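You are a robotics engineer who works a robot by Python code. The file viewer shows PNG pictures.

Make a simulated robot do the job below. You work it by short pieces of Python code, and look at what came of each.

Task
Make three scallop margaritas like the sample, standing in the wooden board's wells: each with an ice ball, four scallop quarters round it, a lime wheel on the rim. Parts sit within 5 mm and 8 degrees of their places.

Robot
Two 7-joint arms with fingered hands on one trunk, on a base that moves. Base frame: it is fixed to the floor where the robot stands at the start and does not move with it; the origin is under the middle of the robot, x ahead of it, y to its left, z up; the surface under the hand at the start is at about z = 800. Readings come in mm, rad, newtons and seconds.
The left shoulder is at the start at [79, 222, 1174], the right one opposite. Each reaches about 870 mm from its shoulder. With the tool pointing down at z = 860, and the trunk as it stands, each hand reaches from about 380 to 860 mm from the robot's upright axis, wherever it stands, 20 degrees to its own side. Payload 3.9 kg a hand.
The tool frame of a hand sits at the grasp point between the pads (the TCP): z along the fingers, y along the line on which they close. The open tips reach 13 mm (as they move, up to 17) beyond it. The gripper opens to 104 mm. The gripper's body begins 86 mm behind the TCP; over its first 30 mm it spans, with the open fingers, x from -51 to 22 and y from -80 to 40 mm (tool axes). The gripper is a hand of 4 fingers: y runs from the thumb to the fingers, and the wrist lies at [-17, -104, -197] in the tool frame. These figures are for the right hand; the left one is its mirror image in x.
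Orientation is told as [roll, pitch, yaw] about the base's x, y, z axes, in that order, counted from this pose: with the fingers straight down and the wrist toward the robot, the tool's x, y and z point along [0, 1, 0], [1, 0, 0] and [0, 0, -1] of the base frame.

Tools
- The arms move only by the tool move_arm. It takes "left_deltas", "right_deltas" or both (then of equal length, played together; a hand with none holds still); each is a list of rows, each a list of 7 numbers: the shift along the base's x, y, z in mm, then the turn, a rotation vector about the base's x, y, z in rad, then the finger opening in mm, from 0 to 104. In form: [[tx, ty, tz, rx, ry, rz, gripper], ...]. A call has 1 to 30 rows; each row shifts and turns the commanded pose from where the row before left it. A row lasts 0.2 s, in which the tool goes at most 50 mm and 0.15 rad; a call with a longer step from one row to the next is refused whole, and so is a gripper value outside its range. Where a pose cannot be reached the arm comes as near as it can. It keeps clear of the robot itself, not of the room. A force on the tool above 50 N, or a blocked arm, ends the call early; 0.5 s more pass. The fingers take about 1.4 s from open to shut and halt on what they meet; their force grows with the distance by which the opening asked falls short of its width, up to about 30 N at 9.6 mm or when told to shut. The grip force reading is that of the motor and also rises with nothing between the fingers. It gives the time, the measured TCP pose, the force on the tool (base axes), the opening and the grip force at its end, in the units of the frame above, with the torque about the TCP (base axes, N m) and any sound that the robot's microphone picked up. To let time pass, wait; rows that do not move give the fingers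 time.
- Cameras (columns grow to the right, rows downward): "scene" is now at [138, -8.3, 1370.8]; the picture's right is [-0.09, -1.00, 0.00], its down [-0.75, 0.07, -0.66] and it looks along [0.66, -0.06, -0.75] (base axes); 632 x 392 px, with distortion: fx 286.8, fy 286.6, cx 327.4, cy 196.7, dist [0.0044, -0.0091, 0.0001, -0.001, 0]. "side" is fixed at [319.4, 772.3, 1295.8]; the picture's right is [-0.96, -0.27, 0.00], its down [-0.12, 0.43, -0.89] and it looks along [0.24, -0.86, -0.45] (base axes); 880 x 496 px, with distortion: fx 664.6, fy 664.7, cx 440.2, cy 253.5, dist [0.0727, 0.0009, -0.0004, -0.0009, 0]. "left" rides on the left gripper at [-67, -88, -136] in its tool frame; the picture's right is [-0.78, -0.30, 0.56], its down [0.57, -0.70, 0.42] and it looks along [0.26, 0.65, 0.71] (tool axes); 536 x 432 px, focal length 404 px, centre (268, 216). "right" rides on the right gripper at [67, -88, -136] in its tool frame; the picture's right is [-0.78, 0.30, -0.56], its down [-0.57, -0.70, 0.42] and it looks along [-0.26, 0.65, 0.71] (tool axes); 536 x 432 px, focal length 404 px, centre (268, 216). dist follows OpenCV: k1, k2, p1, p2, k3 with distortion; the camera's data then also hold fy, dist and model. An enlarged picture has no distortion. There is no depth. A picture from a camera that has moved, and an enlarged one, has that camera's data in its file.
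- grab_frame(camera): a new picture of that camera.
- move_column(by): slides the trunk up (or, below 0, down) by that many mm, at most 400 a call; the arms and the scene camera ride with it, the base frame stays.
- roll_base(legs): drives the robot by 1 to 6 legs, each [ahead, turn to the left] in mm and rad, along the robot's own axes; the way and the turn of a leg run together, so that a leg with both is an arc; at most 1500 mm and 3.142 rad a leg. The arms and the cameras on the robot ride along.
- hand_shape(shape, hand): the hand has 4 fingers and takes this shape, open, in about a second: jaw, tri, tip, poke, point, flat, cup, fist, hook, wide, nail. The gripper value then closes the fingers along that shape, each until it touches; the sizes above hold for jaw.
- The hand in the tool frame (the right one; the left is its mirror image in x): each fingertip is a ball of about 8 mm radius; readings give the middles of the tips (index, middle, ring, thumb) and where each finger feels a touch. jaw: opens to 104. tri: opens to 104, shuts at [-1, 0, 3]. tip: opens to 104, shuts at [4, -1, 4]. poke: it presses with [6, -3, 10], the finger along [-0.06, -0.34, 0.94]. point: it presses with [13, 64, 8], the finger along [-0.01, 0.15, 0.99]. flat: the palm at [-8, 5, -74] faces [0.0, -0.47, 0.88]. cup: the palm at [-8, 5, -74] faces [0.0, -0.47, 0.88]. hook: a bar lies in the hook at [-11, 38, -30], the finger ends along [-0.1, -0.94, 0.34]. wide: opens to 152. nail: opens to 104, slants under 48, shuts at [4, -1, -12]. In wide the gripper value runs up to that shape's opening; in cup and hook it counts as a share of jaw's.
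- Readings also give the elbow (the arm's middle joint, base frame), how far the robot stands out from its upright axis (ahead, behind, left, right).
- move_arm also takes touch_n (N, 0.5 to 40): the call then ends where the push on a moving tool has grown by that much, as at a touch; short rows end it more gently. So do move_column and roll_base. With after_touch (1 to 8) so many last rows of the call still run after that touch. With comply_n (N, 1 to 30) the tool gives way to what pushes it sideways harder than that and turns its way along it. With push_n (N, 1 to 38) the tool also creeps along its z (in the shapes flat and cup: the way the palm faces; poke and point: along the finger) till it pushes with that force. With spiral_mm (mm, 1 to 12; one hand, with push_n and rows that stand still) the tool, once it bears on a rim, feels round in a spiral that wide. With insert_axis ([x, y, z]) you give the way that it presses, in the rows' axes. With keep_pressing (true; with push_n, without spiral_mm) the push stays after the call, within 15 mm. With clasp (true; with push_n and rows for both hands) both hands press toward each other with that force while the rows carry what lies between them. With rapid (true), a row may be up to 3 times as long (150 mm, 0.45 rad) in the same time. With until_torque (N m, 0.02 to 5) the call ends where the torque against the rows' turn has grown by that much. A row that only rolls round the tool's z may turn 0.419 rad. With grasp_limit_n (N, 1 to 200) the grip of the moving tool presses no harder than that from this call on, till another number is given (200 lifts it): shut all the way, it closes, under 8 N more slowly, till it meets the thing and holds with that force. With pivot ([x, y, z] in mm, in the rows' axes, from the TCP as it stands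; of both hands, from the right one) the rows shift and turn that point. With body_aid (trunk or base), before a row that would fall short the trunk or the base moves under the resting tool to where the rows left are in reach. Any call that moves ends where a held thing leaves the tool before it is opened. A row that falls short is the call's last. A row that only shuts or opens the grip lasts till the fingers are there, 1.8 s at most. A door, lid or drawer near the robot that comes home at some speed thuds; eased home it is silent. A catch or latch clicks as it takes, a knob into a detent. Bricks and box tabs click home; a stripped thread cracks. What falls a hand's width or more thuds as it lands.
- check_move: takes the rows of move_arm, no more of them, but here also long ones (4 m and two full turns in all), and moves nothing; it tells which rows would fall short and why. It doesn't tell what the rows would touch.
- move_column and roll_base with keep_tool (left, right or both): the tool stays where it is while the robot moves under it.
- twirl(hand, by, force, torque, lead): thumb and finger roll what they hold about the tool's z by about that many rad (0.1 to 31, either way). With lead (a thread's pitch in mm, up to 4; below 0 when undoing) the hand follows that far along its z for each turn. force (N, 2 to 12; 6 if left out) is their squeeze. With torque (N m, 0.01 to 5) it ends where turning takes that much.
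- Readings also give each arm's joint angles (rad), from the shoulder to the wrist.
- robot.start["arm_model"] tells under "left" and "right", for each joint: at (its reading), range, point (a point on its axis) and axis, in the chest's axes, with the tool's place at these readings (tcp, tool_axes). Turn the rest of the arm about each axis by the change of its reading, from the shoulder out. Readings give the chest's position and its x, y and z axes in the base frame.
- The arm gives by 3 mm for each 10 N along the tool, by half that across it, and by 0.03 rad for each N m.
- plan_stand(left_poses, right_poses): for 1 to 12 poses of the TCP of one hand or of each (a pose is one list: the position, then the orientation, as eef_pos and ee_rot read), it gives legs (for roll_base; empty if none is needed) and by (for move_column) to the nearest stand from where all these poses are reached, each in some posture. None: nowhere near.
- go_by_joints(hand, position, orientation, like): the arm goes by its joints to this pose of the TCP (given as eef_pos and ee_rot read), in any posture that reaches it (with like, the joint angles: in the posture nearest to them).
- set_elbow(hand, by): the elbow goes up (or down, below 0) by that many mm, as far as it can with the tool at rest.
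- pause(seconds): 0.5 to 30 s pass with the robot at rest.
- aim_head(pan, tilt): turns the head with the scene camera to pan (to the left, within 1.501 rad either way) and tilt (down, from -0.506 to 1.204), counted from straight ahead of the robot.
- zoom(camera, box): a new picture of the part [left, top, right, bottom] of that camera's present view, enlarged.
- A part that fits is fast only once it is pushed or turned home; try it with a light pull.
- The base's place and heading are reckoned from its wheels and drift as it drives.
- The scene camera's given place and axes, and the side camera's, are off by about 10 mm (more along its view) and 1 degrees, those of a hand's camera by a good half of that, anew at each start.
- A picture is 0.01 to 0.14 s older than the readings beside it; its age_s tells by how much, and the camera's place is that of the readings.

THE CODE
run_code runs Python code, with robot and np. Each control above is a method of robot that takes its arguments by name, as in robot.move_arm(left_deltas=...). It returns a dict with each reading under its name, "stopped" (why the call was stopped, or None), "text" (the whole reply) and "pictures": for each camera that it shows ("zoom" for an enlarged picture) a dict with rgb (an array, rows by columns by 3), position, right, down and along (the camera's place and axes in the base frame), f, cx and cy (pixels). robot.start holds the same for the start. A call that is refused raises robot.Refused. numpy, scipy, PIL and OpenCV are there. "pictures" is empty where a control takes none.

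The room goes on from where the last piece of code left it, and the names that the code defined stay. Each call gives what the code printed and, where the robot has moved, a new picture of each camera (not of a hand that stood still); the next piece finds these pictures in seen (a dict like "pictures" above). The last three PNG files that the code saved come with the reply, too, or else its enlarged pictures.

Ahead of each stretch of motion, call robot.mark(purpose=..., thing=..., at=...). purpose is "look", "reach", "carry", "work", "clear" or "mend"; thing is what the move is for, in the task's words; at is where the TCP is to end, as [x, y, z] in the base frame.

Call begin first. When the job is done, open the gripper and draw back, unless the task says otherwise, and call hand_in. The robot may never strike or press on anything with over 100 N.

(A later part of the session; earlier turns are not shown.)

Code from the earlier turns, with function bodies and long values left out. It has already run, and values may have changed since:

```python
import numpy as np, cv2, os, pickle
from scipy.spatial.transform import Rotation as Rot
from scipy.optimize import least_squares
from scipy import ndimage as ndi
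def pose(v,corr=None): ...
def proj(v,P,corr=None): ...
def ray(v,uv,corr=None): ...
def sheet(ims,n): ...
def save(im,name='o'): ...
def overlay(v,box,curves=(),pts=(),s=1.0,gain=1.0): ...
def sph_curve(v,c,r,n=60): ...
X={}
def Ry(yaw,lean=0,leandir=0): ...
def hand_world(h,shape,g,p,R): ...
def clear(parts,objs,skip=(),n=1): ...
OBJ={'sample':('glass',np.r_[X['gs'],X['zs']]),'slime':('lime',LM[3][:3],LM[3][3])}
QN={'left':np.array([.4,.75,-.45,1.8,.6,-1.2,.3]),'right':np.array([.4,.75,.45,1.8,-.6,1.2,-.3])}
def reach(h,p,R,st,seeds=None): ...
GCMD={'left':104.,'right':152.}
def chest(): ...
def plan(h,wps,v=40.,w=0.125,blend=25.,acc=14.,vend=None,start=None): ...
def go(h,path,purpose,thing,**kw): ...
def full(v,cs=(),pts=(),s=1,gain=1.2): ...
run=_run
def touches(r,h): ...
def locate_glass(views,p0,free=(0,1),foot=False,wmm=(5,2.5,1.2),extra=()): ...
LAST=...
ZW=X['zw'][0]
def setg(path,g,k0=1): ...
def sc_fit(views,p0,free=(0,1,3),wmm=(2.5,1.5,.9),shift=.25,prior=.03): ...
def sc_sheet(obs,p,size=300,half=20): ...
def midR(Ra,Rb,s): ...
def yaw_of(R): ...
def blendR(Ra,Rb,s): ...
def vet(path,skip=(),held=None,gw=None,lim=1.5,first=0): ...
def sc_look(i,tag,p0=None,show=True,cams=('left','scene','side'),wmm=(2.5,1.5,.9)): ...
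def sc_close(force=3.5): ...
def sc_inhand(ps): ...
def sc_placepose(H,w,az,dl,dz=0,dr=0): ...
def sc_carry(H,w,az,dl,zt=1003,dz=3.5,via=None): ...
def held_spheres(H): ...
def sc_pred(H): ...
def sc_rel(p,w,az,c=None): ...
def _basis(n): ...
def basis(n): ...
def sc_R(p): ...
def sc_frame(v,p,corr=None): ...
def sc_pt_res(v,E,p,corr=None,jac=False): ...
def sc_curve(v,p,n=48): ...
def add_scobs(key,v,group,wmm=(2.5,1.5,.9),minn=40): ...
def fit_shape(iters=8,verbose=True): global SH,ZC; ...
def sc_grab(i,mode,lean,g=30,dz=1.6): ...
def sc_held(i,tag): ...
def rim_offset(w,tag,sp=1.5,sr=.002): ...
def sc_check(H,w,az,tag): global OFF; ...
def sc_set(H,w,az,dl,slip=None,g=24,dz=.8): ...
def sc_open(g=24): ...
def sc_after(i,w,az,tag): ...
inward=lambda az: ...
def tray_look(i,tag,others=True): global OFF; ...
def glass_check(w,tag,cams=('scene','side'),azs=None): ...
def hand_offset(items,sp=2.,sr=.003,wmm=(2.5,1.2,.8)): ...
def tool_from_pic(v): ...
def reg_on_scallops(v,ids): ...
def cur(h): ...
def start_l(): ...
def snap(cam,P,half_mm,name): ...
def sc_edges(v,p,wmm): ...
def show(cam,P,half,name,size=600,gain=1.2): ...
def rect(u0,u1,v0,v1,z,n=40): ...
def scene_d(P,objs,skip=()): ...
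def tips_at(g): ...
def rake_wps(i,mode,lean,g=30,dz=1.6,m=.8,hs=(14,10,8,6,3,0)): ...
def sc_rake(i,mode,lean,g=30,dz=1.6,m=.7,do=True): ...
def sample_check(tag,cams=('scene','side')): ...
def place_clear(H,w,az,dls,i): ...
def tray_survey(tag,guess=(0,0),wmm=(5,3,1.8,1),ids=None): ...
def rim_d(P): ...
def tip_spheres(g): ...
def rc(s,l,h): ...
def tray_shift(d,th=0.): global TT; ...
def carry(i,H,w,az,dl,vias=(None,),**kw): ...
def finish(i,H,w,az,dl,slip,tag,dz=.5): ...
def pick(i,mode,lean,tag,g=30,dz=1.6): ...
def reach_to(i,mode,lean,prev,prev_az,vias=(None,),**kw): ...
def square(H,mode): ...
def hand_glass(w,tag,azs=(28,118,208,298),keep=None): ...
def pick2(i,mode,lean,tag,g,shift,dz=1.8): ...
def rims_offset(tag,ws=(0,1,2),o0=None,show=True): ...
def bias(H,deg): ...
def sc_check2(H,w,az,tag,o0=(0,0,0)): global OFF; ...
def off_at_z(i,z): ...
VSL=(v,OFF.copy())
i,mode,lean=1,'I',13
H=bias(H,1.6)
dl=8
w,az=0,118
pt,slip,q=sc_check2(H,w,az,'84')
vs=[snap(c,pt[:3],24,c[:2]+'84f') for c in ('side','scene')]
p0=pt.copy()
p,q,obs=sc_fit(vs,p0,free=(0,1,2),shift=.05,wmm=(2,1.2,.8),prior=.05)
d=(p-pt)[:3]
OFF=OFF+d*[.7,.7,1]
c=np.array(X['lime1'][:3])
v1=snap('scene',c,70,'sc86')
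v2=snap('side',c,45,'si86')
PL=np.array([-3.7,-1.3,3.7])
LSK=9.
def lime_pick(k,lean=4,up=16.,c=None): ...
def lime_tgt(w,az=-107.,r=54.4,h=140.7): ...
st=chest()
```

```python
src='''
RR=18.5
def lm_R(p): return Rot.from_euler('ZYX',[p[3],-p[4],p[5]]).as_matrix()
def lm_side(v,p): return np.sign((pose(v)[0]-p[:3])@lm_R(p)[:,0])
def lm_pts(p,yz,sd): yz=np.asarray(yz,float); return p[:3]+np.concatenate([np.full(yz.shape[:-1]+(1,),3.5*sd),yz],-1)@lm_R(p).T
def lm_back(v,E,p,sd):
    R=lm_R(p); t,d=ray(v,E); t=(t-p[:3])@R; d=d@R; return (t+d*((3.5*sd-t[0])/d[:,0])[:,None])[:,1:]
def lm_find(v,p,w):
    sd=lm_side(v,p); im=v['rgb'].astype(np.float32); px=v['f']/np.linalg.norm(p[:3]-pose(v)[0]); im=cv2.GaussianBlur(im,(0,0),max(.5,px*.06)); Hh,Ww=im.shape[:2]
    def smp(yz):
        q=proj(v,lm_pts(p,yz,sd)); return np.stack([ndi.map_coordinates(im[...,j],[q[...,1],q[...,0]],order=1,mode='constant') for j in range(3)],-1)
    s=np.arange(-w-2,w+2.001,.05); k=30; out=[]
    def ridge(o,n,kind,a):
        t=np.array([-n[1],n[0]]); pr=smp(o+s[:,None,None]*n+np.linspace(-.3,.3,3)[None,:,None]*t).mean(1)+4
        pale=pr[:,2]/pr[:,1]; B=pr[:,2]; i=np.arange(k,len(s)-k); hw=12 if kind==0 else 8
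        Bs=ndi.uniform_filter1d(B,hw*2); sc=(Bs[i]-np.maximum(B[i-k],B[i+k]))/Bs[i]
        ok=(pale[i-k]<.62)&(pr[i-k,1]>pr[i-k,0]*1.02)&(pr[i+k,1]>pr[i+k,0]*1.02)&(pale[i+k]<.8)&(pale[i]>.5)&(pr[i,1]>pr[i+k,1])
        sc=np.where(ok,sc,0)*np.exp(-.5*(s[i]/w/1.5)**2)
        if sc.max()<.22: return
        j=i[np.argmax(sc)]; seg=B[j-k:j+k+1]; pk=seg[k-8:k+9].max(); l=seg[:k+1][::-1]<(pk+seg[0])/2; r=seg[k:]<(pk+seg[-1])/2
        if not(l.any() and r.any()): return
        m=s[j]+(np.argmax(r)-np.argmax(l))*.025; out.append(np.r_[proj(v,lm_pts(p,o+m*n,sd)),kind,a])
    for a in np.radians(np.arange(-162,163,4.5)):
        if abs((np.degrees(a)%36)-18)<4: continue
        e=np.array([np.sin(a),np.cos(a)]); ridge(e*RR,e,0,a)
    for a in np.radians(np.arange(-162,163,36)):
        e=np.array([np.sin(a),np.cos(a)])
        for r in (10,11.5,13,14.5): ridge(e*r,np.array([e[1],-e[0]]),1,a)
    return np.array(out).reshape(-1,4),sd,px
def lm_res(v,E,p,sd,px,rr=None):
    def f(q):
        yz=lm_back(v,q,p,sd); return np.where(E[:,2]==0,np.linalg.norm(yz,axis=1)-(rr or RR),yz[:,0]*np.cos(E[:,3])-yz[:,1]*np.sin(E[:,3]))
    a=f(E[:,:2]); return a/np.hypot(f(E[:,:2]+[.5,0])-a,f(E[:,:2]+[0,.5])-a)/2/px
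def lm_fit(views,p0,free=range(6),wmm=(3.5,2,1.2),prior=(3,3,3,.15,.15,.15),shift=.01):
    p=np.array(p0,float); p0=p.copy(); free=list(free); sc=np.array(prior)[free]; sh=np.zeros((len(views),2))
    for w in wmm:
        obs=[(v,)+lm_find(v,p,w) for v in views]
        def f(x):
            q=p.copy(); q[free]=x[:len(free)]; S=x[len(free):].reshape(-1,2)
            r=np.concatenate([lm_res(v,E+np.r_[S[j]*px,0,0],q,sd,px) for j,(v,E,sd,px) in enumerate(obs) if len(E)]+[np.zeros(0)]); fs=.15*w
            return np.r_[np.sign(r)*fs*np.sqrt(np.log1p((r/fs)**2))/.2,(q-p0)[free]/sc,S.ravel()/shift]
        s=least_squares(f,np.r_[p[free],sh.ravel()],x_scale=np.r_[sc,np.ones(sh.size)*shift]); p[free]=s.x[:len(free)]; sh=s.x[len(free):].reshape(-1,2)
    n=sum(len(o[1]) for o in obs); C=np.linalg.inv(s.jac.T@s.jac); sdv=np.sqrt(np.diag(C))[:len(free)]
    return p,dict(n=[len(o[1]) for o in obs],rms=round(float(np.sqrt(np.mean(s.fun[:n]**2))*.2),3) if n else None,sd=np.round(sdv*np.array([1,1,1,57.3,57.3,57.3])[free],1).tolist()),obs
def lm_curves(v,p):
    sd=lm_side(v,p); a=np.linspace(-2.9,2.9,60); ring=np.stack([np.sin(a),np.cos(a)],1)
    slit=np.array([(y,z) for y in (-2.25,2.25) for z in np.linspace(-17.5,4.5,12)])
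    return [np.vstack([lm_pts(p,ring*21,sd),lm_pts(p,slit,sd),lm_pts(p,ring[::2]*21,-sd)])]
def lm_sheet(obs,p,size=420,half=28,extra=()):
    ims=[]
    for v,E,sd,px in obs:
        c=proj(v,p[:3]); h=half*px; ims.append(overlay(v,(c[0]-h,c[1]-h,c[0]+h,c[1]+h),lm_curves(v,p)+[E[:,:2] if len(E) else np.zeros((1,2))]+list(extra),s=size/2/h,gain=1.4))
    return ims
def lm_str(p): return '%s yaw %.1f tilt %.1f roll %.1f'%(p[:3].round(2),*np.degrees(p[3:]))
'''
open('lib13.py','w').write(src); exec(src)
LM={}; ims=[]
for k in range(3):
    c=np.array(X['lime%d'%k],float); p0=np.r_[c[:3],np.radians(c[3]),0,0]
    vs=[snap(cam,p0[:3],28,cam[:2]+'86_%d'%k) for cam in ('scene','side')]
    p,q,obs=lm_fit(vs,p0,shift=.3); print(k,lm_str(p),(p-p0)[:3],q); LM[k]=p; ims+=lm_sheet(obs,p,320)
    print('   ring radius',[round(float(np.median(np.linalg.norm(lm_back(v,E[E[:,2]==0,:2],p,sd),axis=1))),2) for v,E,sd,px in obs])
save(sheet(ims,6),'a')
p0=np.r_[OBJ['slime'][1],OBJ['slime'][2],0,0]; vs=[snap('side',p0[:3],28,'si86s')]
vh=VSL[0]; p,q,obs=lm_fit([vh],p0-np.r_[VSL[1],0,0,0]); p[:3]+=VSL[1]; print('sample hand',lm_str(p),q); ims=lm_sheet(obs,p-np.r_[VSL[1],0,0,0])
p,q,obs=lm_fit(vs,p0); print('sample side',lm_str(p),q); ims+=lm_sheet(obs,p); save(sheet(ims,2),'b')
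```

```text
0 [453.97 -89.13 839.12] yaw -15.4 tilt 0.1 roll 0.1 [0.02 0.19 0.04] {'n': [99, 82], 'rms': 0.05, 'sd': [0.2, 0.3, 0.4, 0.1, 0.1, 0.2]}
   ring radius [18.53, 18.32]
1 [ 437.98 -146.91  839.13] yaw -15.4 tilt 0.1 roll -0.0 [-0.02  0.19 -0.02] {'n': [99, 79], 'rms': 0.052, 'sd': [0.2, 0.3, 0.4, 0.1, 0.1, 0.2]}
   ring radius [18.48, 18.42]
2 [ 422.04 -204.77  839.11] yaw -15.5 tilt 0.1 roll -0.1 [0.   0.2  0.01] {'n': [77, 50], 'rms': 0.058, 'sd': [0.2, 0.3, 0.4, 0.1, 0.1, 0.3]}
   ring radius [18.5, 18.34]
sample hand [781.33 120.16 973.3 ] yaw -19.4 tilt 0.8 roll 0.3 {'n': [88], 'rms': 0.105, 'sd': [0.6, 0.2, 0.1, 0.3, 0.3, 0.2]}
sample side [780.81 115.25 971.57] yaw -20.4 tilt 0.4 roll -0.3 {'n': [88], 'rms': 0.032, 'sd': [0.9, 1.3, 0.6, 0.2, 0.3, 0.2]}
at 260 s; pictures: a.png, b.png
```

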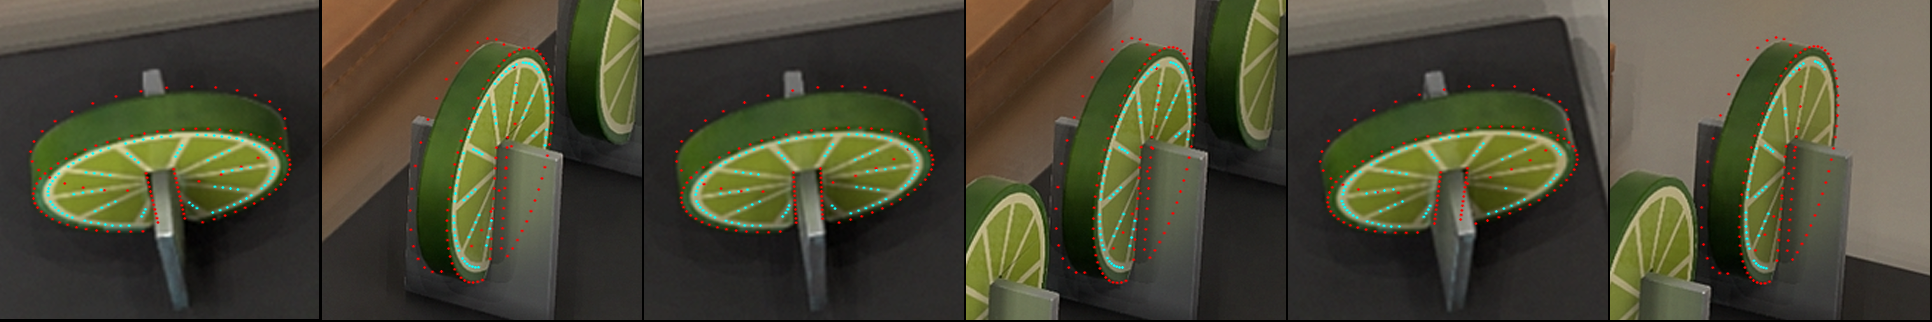

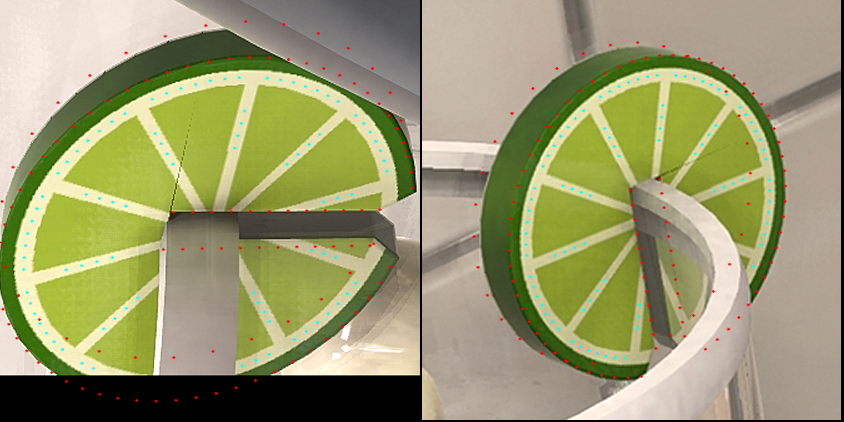

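```python
RR=18.42
p0=np.r_[OBJ['slime'][1],OBJ['slime'][2],0,0]
p,q,obs=lm_fit([vh],p0-np.r_[VSL[1],0,0,0]); sd=lm_side(vh,p); print(lm_str(p+np.r_[VSL[1],0,0,0]))
pts=np.array([(465,602),(797,600),(858,570),(578,645),(792,643),(830,675),(600,350),(193,690)])/2
print(lm_back(vh,pts,p,sd).round(2))
# thickness from far silhouette
for th in (5.5,6,6.5,7):
    q_=p.copy(); q_[:3]+=lm_R(p)[:,0]*sd*(7-th); yz=lm_back(vh,np.array([(545,310),(400,358),(290,440),(215,550)])/2,q_,-sd); print(th,np.linalg.norm(yz,axis=1).round(2))
print({k:X[k] for k in ('Ri','Ro','Rw','eA','eB','eC','eD')})
```

```text
[780.04 119.8  973.5 ] yaw -19.3 tilt 0.8 roll 0.3
[[ -2.24   4.78]
 [ -2.08 -17.24]
 [ -4.39 -20.9 ]
 [  1.16  -3.3 ]
 [  1.29 -17.72]
 [  3.89 -21.  ]
 [-21.15   0.5 ]
 [  3.98  20.21]]
5.5 [21.02 20.78 20.6  20.57]
6 [20.71 20.48 20.37 20.47]
6.5 [20.39 20.19 20.15 20.38]
7 [20.08 19.89 19.93 20.29]
{'Ri': array([51.6]), 'Ro': array([56.]), 'Rw': array([37.7]), 'eA': array([ 55.91, 145.31]), 'eB': array([ 52.86, 145.54]), 'eC': array([ 52.54, 143.04]), 'eD': array([ 56.11, 138.28])}
at 260 s; pictures: none, as the robot has not moved
```

```python
src=open('lib13.py').read().replace('3.5*sd','2.5*sd').replace('RR=18.5','RR=18.42').replace('(-2.25,2.25)','(-1.7,1.7)')
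open('lib13.py','w').write(src); exec(src)
ims=[]
for k in range(3):
    p0=LM[k].copy(); p0[:3]-=lm_R(p0)[:,0]
    vs=[snap(cam,p0[:3],28,cam[:2]+'87_%d'%k) for cam in ('scene','side')]
    p,q,obs=lm_fit(vs,p0,shift=.3); print(k,lm_str(p),q); LM[k]=p; ims+=lm_sheet(obs,p,320); OBJ['lime%d'%k]=('lime',p[:3].copy(),p[3])
save(sheet(ims,6),'a')
LSK=13.
def lime_pick(k,lean=4,up=15.8):
    c=LM[k]; y=np.degrees(c[3]); R=Ry(y+LSK,lean,y+180); return c[:3]+[0,0,up]-R@PL,R
def lime_reach(k,first_wps,hover=26,g=24,zt=1003,bow=14):
    p,R=start_l(); pp,Rp=lime_pick(k); n=lm_R(LM[k])[:,0]; out=first_wps[-1][0]; top=np.r_[pp[:2]-n[:2]*bow,zt]
    a=np.r_[out[:2]+(top[:2]-out[:2])*.15,zt]; mid=np.r_[top[:2]+(out[:2]-top[:2])*.1,zt-4]
    wps=first_wps+[(a,blendR(R,Rp,.12),None),((a+mid)/2,blendR(R,Rp,.5),None),(mid,blendR(R,Rp,.88),None),(pp-n*bow*.8+[0,0,95],Rp,None),(pp-n*2+[0,0,hover+20],Rp,None),(pp+[0,0,hover],Rp,None)]
    return setg(plan('left',wps,v=47,w=.142,acc=13,blend=26,vend=10,start=(p,R)),g,4)
p,R=start_l(); inw=inward(118)
path=lime_reach(0,[(p+[0,0,14]+inw*4,R,None),(p+[0,0,52]+inw*6,R,None)]); vet(path,['s1'],first=1)
print(np.array([q[0] for q in path]).round())
```

```text
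0 [452.9  -88.77 839.28] yaw -15.5 tilt -0.0 roll 0.0 {'n': [100, 83], 'rms': 0.051, 'sd': [0.2, 0.3, 0.4, 0.1, 0.1, 0.2]}
1 [ 436.96 -146.6   839.3 ] yaw -15.5 tilt -0.0 roll -0.1 {'n': [98, 79], 'rms': 0.043, 'sd': [0.2, 0.3, 0.4, 0.1, 0.1, 0.2]}
2 [ 421.02 -204.4   839.26] yaw -15.5 tilt 0.0 roll -0.1 {'n': [81, 54], 'rms': 0.048, 'sd': [0.2, 0.3, 0.4, 0.1, 0.1, 0.3]}
  rows 24 [(6.9, 'g0', 'index', 1), (11.8, 'g1', 'index', 22), (16.4, 's4', 'thumb', 1), (16.4, 's7', 'index', 1), (18.1, 'lime0', 'thumb', 23)] every row is in reach
[[ 585.   47.  935.]
 [ 586.   45.  943.]
 [ 587.   43.  965.]
 [ 585.   40.  989.]
 [ 574.   31.  996.]
 [ 564.   23. 1003.]
 [ 556.   16. 1003.]
 [ 548.    9. 1002.]
 [ 539.    2. 1002.]
 [ 531.   -5. 1002.]
 [ 523.  -12. 1001.]
 [ 515.  -19. 1001.]
 [ 507.  -26. 1001.]
 [ 498.  -33. 1001.]
 [ 490.  -40. 1000.]
 [ 482.  -47. 1000.]
 [ 474.  -54. 1000.]
 [ 465.  -61.  999.]
 [ 457.  -67.  999.]
 [ 451.  -74.  982.]
 [ 445.  -80.  961.]
 [ 447.  -83.  934.]
 [ 451.  -84.  908.]
 [ 453.  -85.  892.]
 [ 454.  -85.  885.]]
at 260 s; pictures: scene, side, a.png
```

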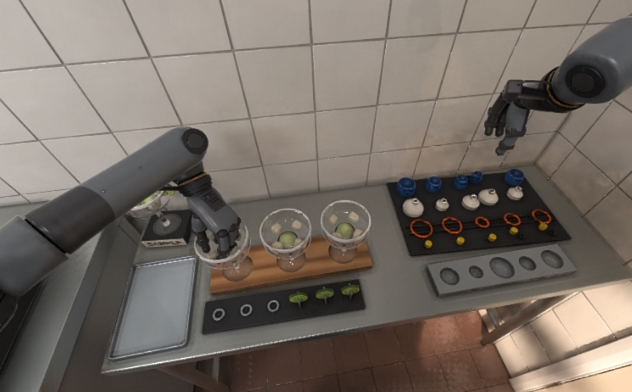

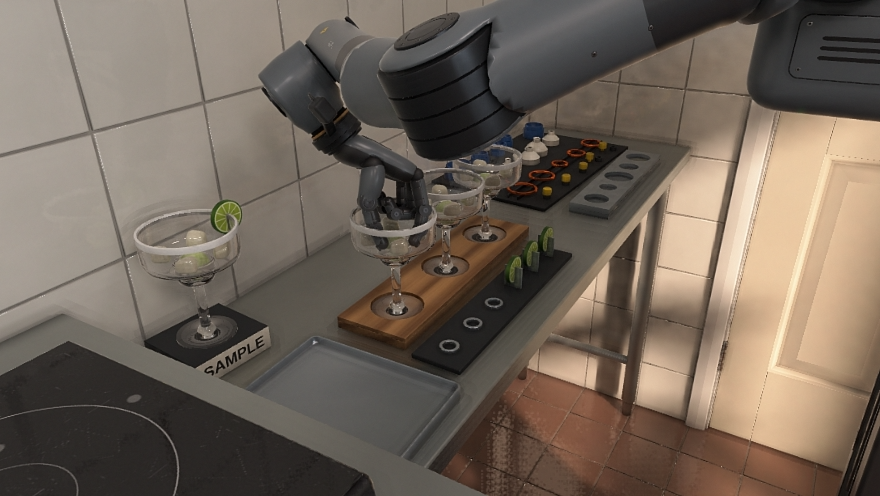

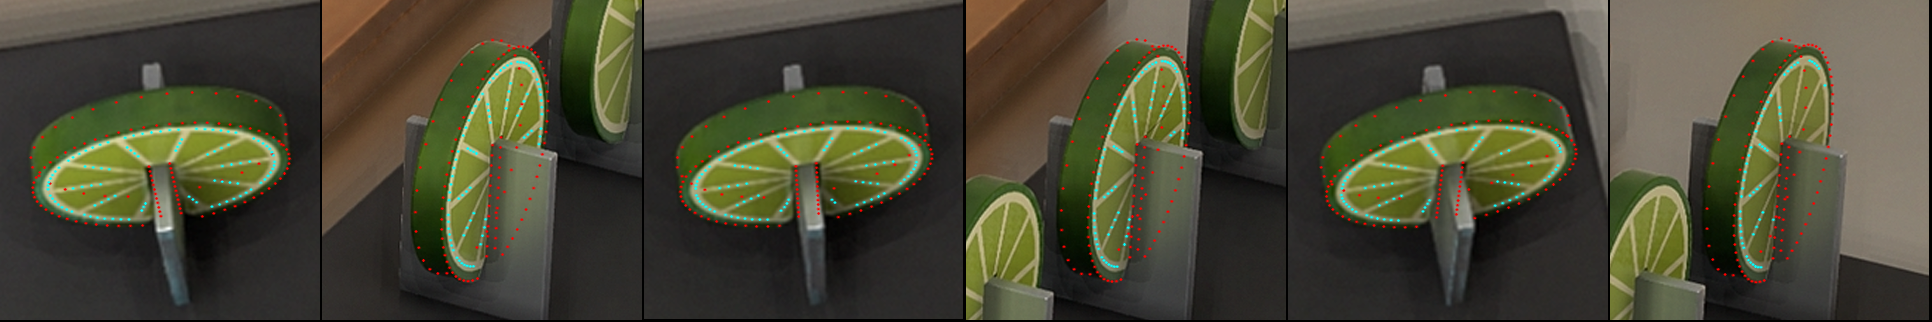

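```python
k=0
go('left',path,'reach','lime wheel')
def lime_look(k,tag):
    global OFF
    p0=LM[k]; v=snap('left',p0[:3],30,'le'+tag); v['rd']=LAST
    p,q,obs=lm_fit([v],p0,wmm=(5,3,1.5,1)); d=p0-p; print('  hand offset',d[:3],np.degrees(d[3:]).round(1),q); ims=lm_sheet(obs,p)
    if q['n'][0]>25: OFF=d[:3].copy()
    pc,R=cur('left'); T=np.array(LAST['left_fingertips'])[[0,3]]@R.T+pc+OFF
    for cam in ('side','scene'):
        v=snap(cam,p0[:3]+[0,0,15],40,cam[:2]+tag); p2,q2,o2=lm_fit([v],p0,free=(0,1) if cam=='scene' else (0,2)); print('  ',cam,(p2-p0)[:3],q2['n'])
        c=proj(v,p0[:3]+[0,0,18]); h=45*o2[0][3]; ims.append(overlay(v,(c[0]-h,c[1]-h,c[0]+h,c[1]+h),lm_curves(v,p0)+[np.vstack([sph_curve(v,t,8,30) for t in T])],s=210/h,gain=1.5))
    save(sheet(ims,3),'a'); return d
d=lime_look(0,'88')
ims2=glass_check(0,'88'); save(sheet(ims2,2),'c')
```

```text
t 265.0  | pos [455.7, -85.4, 885.1] rot [-0.9 -3.6 -2.6] F [-0.4, -1.0, -0.2] w 24.1 gf 0.0 q [ 0.1   0.49 -1.13  2.08 -0.41 -1.57  1.46]
   miss [ 0.4  0.4 -0.5] [ 0.1  0.3 -0.1]
  hand offset [0.71 0.24 1.26] [ 0.   0.1 -0.3] {'n': [75], 'rms': 0.036, 'sd': [0.4, 0.2, 0.8, 0.2, 0.2, 0.4]}
   side [0.01 0.   0.01] [79]
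   scene [0. 0. 0.] [0]
  glass 0 shift [ 0.03 -0.05] 366 376
   az 298 radial 32.5 tangential 0.1 h 114.5 heading err -1.2 (100, [100])
   az 208 radial 33.4 tangential 0.2 h 114.5 heading err 0.3 (70, [79])
   az 28 radial 34.5 tangential 0.2 h 114.5 heading err -0.7 (96, [98])
   az 118 radial 34.6 tangential 0.8 h 114.5 heading err -1.3 (69, [82])
at 265 s; pictures: scene, left, side, a.png, c.png
```

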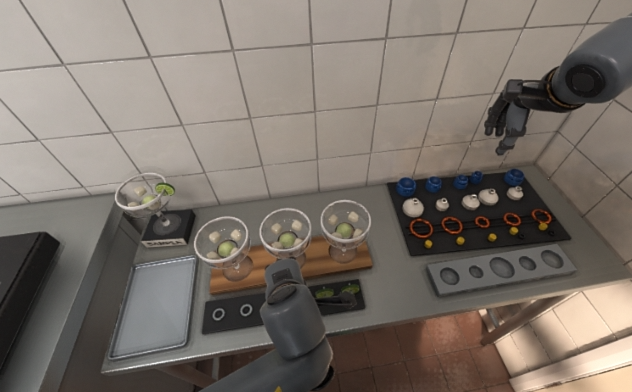

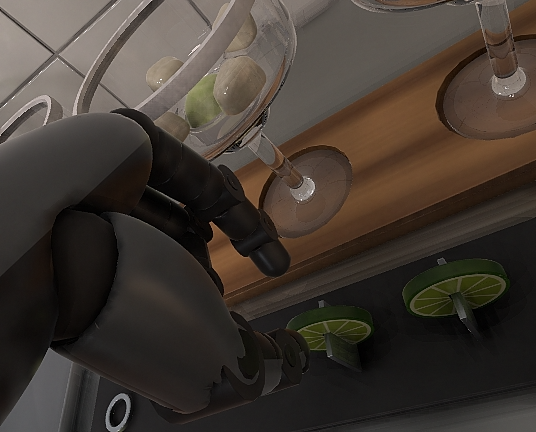

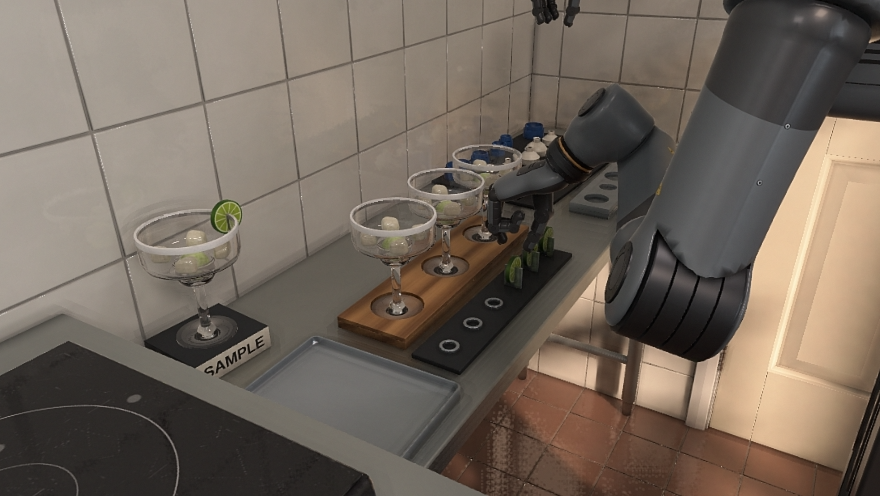

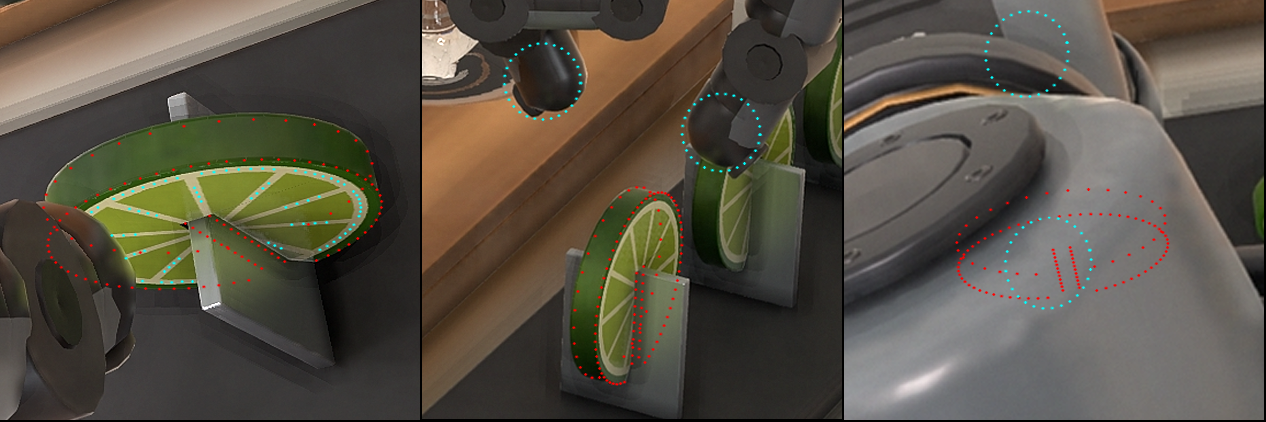

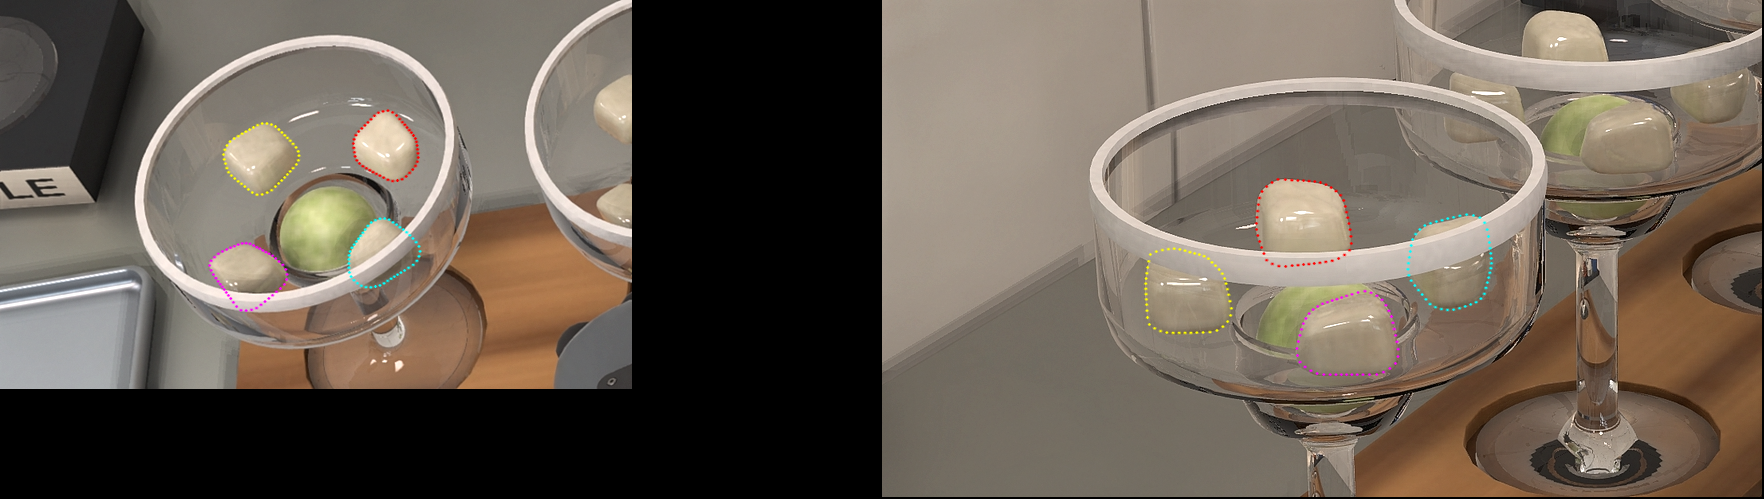

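```python
src=open('lib13.py').read().replace('2.5*sd','2.9*sd'); open('lib13.py','w').write(src); exec(src)
for k_ in LM: LM[k_][:3]+=lm_R(LM[k_])[:,0]*.4
zs=X['zs'][0]
vs=[snap(c,np.r_[X['gs'],zs+128],66,c[:2]+'gs88') for c in ('scene','side')]
pgs,n,m=locate_glass(vs,np.r_[X['gs'],zs+145.3,0,0],free=(0,1,2),wmm=(3,1.5,1)); print('sample rim',pgs[:3],n,m)
p0=np.r_[780,119.5,973.5,np.radians(-19.8),0,0]; vl=[snap(c,p0[:3],28,c[:2]+'88s') for c in ('scene','side')]
p,q,obs=lm_fit(vl,p0,shift=.3); d=p[:3]-pgs[:3]; print('lime',lm_str(p),q,'r',np.hypot(*d[:2]).round(2),'az',np.degrees(np.arctan2(d[1],d[0])).round(1),'below rim',d[2].round(2)); ims=lm_sheet(obs,p,300); SLM=p.copy(); cs=[]
for az in (26,116,206,296):
    a=np.radians(az); p0=np.r_[pgs[:2]+33.8*np.array([np.cos(a),np.sin(a)]),pgs[2]-145.3+114.5,a-np.radians(91)]
    vv=[snap(c,p0[:3],22,'%s88s%d'%(c[:2],az)) for c in ('scene','side')]
    for use in ([0],[1],[0,1]):
        p,q,obs=sc_fit([vv[u] for u in use],p0,shift=.01 if len(use)==1 else .2,wmm=(3,2,1.2,.8),prior=.05); d=p[:2]-pgs[:2]; azm=np.degrees(np.arctan2(d[1],d[0]))%360
        print(az,use,'r %.1f az %.1f heading-az %.1f heading+91 %.1f'%(np.hypot(*d),azm,(np.degrees(p[3])-azm+180)%360-180,(np.degrees(p[3])+91)%360),q)
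    ims+=sc_sheet(obs,p,300,17); cs.append(p)
save(sheet(ims,5),'a'); save(sheet([full(v,[sc_curve(v,p) for p in cs]) for v in vs],2),'b')
```

```text
sample rim [796.63 170.55 978.22] 358 368
lime [777.84 119.14 973.49] yaw -19.8 tilt 0.2 roll 0.1 {'n': [91, 88], 'rms': 0.077, 'sd': [0.3, 0.2, 0.3, 0.1, 0.1, 0.2]} r 54.73 az -110.1 below rim -4.73
26 [0] r 33.6 az 25.7 heading-az -92.1 heading+91 24.6 (87, [92])
26 [1] r 33.8 az 25.3 heading-az -83.6 heading+91 32.7 (56, [71])
26 [0, 1] r 33.3 az 25.6 heading-az -91.3 heading+91 25.2 (140, [90, 69])
116 [0] r 33.9 az 115.4 heading-az -89.0 heading+91 117.3 (61, [75])
116 [1] r 34.7 az 116.2 heading-az -87.7 heading+91 119.6 (90, [100])
116 [0, 1] r 34.0 az 115.8 heading-az -89.4 heading+91 117.4 (146, [74, 100])
206 [0] r 34.4 az 205.2 heading-az -85.4 heading+91 210.8 (54, [73])
206 [1] r 34.2 az 205.8 heading-az -88.8 heading+91 208.1 (56, [67])
206 [0, 1] r 34.3 az 205.4 heading-az -87.6 heading+91 208.8 (115, [75, 68])
296 [0] r 36.1 az 294.0 heading-az -94.1 heading+91 290.9 (47, [85])
296 [1] r 33.4 az 294.5 heading-az -91.2 heading+91 294.4 (66, [67])
296 [0, 1] r 35.9 az 295.0 heading-az -94.2 heading+91 291.8 (99, [84, 64])
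at 265 s; pictures: a.png, b.png
```

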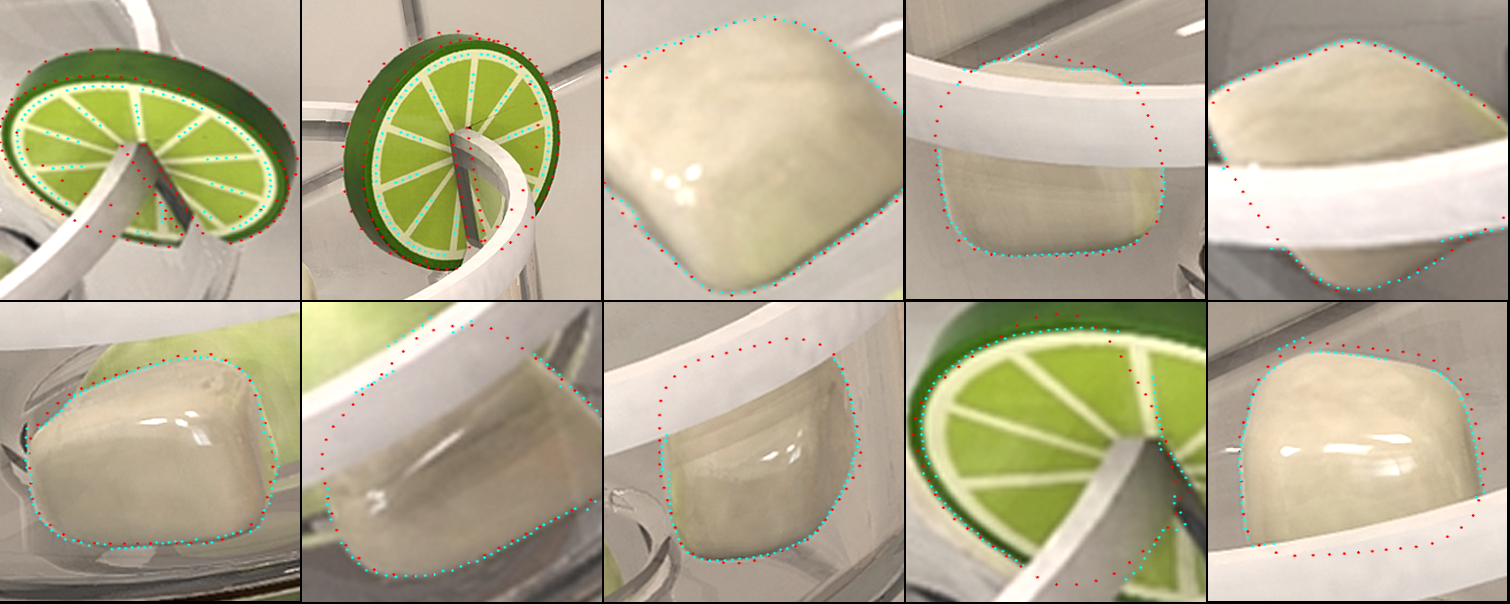

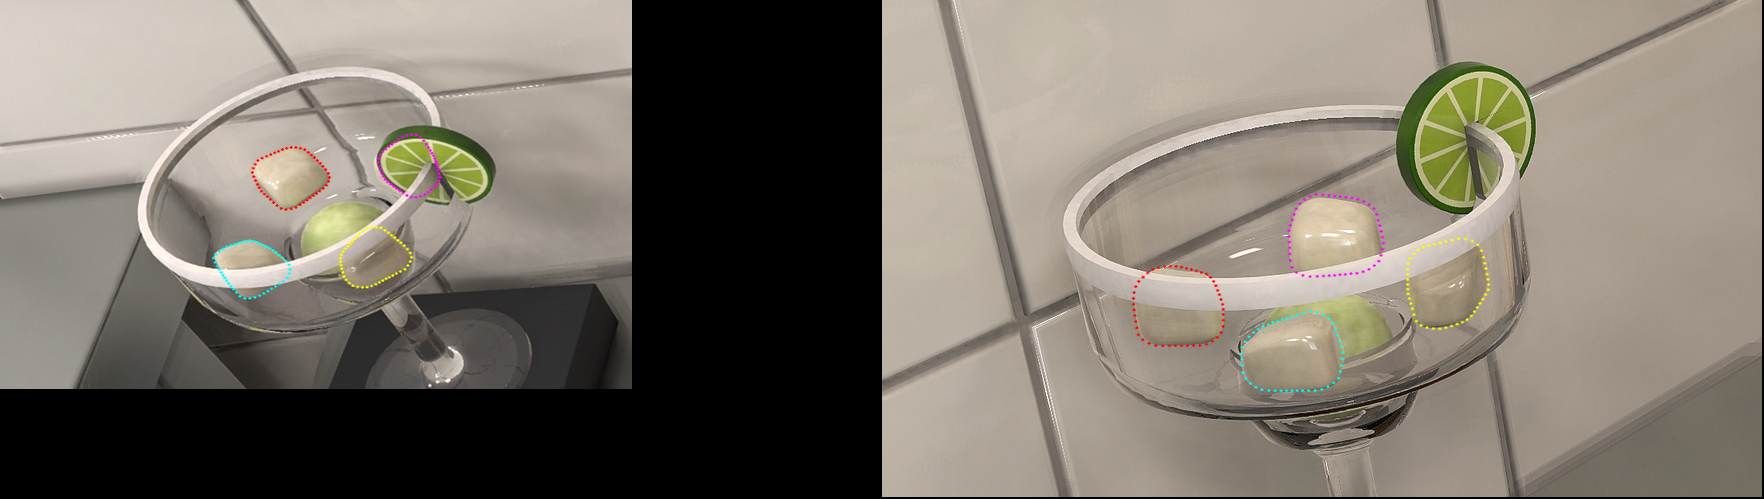

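```python
def lime_grab(k,tag,up=16.,force=6.):
    pp,Rp=lime_pick(k,up=up); path=setg(plan('left',[(pp-OFF,Rp,24)],v=11,acc=6,start=start_l()),24)
    r=go('left',path,'reach','lime wheel'); F=np.array(LAST['left_force']); touches(r,'left'); assert np.abs(F).max()<2.8 and not r['stopped'],F
    p,R=cur('left'); print('  pinch point in wheel axes',(p+OFF+R@PL-LM[k][:3])@lm_R(LM[k]))
    r=run('left',[[0,0,0,0,0,0,0]],grasp_limit_n=force); touches(r,'left')
    return lime_held(LM[k],tag)
def lime_held(p0,tag,show=True):
    pc,R=cur('left'); q0=p0-np.r_[OFF,0,0,0]; v=snap('left',q0[:3],30,'le'+tag); v['rd']=LAST
    p,q,obs=lm_fit([v],q0,wmm=(3.5,2,1.2),prior=(2,2,1,.15,.15,.15)); print('  hand cam: moved',(p-q0)[:3],np.degrees(p-q0)[3:].round(1),q); ims=lm_sheet(obs,p)
    Hl=(R.T@(p[:3]-pc),R.T@lm_R(p)); print('  in hand',Hl[0],np.degrees(Rot.from_matrix(Hl[1]).as_rotvec()).round(1))
    pw=p+np.r_[OFF,0,0,0]
    for cam in ('side','scene'):
        v=snap(cam,pw[:3],32,cam[:2]+tag); p2,q2,o2=lm_fit([v],pw,prior=(1.5,1.5,1.5,.15,.15,.15)); ims+=lm_sheet(o2,pw,half=34)
        if q2['n'][0]>20: print('  ',cam,(p2-pw)[:3],np.degrees(p2-pw)[3:].round(1),q2)
    save(sheet(ims,3),'a'); return Hl,pw
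Hl,pw=lime_grab(0,'89')
```

```text
t 266.2  | pos [452.8, -87.3, 857.0] rot [-0.9 -3.6 -2.6] F [-0.5, -0.6, 0.6] w 24.1 gf 0.1 q [ 0.09  0.48 -1.14  2.   -0.43 -1.51  1.49]
   miss [-0.  -0.  -0.2] [ 0.1  0.3 -0.1]
   tips [[-7.9, 19.0, 4.2], [10.4, -3.9, -46.2], [30.5, -6.9, -54.7], [0.5, -21.1, 3.4]] []
  pinch point in wheel axes [-0.04 -0.02 15.82]
t 267.9  | pos [452.8, -87.6, 857.2] rot [-0.9 -3.6 -2.6] F [-0.5, -0.2, 1.0] w 1.0 gf 5.3 q [ 0.09  0.48 -1.14  2.   -0.43 -1.51  1.49]
   tips [[-6.4, 8.6, 4.4], [10.7, -2.7, -52.3], [30.2, -7.0, -58.6], [1.1, -7.2, 3.8]] ['left_touch: [[-5.2, 4.2, 3.6], -, -, [-2.5, -1.0, 3.4]]']
  hand cam: moved [0.82 0.47 0.13] [-6.1  4.1  2.1] {'n': [16], 'rms': 0.188, 'sd': [0.7, 0.4, 1.0, 2.9, 0.6, 1.7]}
  in hand [-2.9  -1.21 19.76] [-104.1 -146.     2.6]
   side [-1.42 -0.53  0.49] [-10.   -4.2  -3.8] {'n': [48], 'rms': 0.019, 'sd': [0.2, 1.3, 0.7, 0.3, 0.3, 0.5]}
at 268 s; pictures: scene, left, side, a.png
```

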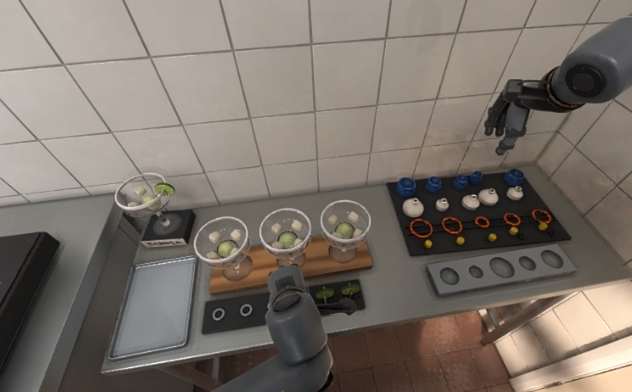

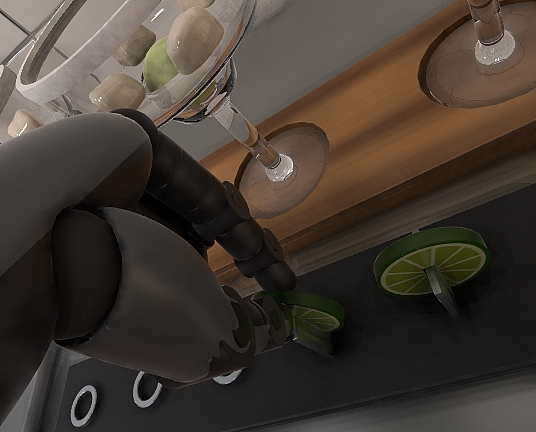

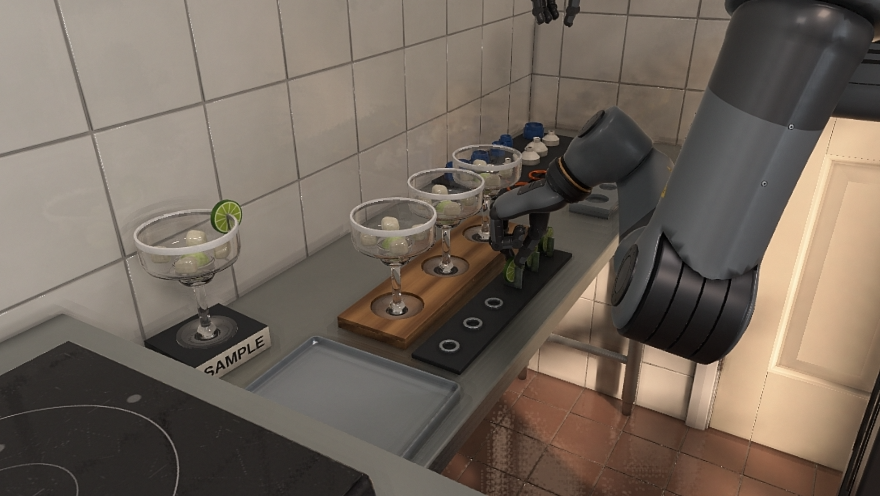

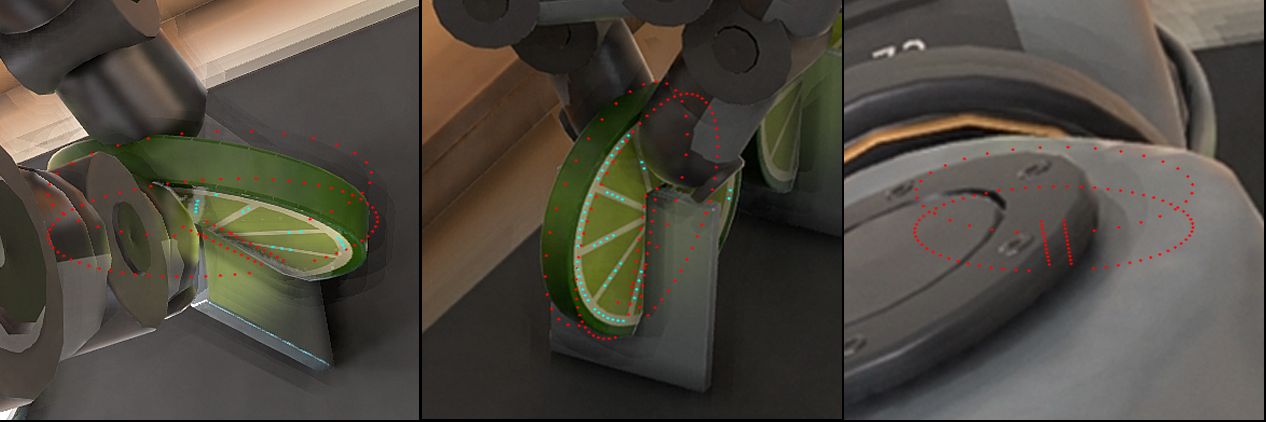

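```python
def lime_joint(p0,tag,cams=('side','left'),wmm=(2.5,1.5,1),prior=(2,2,1.5,.2,.2,.2),show=True):
    """p0 in true coordinates; the hand camera is put where OFF says"""
    vs=[]
    for cam in cams:
        v=snap(cam,p0[:3]-(OFF if cam=='left' else 0),30,cam[:2]+tag)
        if cam=='left': v['position']=np.array(v['position'])+OFF; v['rd']=LAST
        vs.append(v)
    p,q,obs=lm_fit(vs,p0,wmm=wmm,prior=prior,shift=.4); print('  ',lm_str(p),q)
    if show: save(sheet(lm_sheet(obs,p,500,30),3),'a')
    return p,q,vs
p0=LM[0]+np.r_[-.6,0,.3,np.radians([-16,0,-1.5])]
p,q,vs=lime_joint(p0,'89b')
for v in vs: p1,q1,_=lm_fit([v],p,wmm=(1.5,1),prior=(1,1,1,.2,.2,.2)); print(v['cam'],lm_str(p1),q1)
print(LAST['left_wrist_torque'],LAST['left_force'])
```

```text
[453.11 -87.85 840.68] yaw -31.3 tilt -0.4 roll -1.3 {'n': [45, 36], 'rms': 0.054, 'sd': [0.3, 0.4, 0.4, 0.3, 0.2, 0.4]}
side [452.54 -87.88 840.55] yaw -31.6 tilt 0.0 roll -1.8 {'n': [47], 'rms': 0.017, 'sd': [0.1, 0.9, 0.5, 0.3, 0.3, 0.5]}
left [453.58 -87.7  840.87] yaw -31.3 tilt -0.6 roll -0.6 {'n': [39], 'rms': 0.041, 'sd': [0.4, 0.3, 0.8, 0.6, 0.2, 0.8]}
[0.0, 0.01, -0.01] [-0.5, -0.2, 1.0]
at 268 s; pictures: a.png
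```

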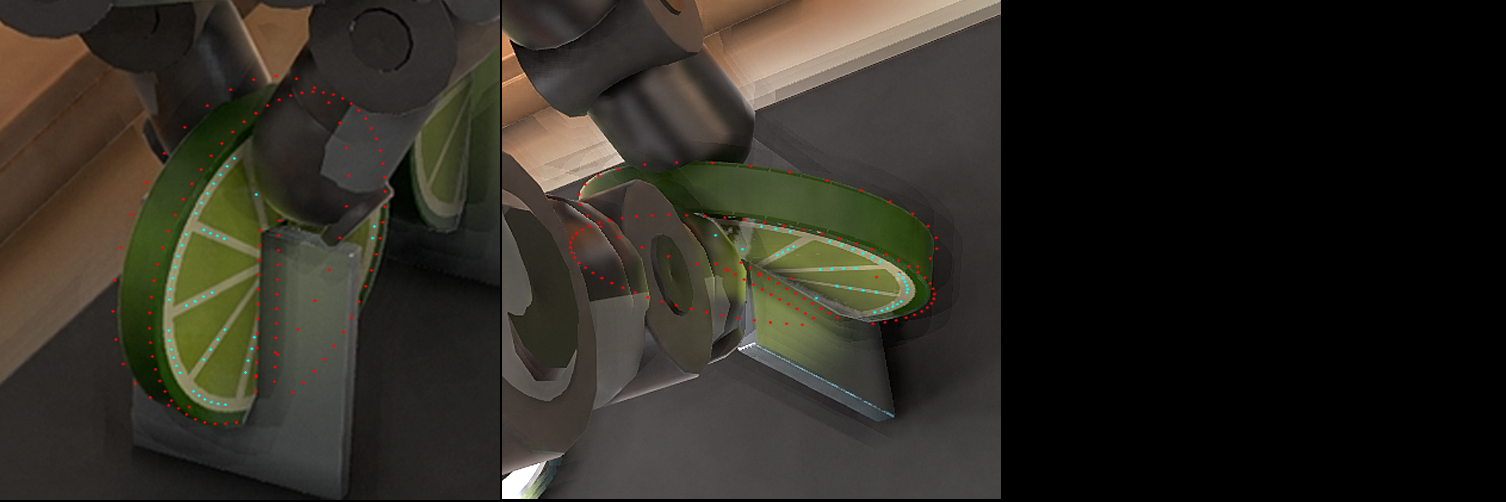

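```python
def lime_lift(c,turn,up=30):
    p,R=start_l(); piv=c[:3]-OFF; wps=[]
    for h,a in ((1.5,.45),(4,.85),(9,1),(up,1)):
        Z=Rot.from_euler('z',turn*a,degrees=True).as_matrix(); wps.append((piv+Z@(p-piv)+[0,0,h],Z@R,0))
    GCMD['left']=0.; path=[(a_,b_,0.) for a_,b_,_ in plan('left',wps,v=4.9,w=.1,acc=4,blend=2,start=(p,R))]
    r=go('left',path,'carry','lime wheel',touch_n=3.5); touches(r,'left'); return r
def lime_inhand(pw):
    pc,R=cur('left'); return R.T@(pw[:3]-OFF-pc),R.T@lm_R(pw)
def lime_pred(Hl):
    pc,R=cur('left'); e=Rot.from_matrix(R@Hl[1]).as_euler('ZYX'); return np.r_[pc+OFF+R@Hl[0],e[0],-e[1],e[2]]
Hl=lime_inhand(p); print(Hl[0])
r=lime_lift(p,14)
p0=lime_pred(Hl); print('pred',lm_str(p0))
p,q,vs=lime_joint(p0,'90',wmm=(4,2.5,1.5,1))
for v in vs: p1,q1,_=lm_fit([v],p,wmm=(1.5,1),prior=(1,1,1,.2,.2,.2)); print(v['cam'],lm_str(p1),q1)
```

```text
[-2.42 -2.15 18.42]
t 270.1  | pos [453.9, -86.6, 887.1] rot [-1.3 -4.1 11.5] F [0.0, -0.3, 0.8] w 0.8 gf 5.7 q [ 0.08  0.35 -1.1   2.   -0.49 -1.73  1.58]
   miss [ 0.6 -0.8 -0. ] [-0.4 -0.5  0. ]
   tips [[-6.4, 8.6, 4.4], [10.9, -2.5, -56.8], [30.7, -6.5, -63.7], [1.1, -7.2, 3.8]] ['left_touch: [[-4.6, 3.6, 4.4], -, -, [-2.7, -0.6, 3.0]]']
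pred [453.92 -88.72 870.65] yaw -17.3 tilt 0.2 roll -1.5
   [454.9  -87.84 868.99] yaw -16.9 tilt 0.1 roll -0.8 {'n': [60, 45], 'rms': 0.034, 'sd': [0.3, 0.4, 0.4, 0.1, 0.1, 0.3]}
side [454.45 -87.86 868.59] yaw -17.0 tilt 0.3 roll -1.0 {'n': [65], 'rms': 0.034, 'sd': [0.1, 0.9, 0.4, 0.2, 0.2, 0.3]}
left [455.26 -87.84 869.27] yaw -16.9 tilt 0.2 roll -0.5 {'n': [51], 'rms': 0.036, 'sd': [0.3, 0.3, 0.7, 0.3, 0.2, 0.5]}
at 270 s; pictures: scene, left, side, a.png
```

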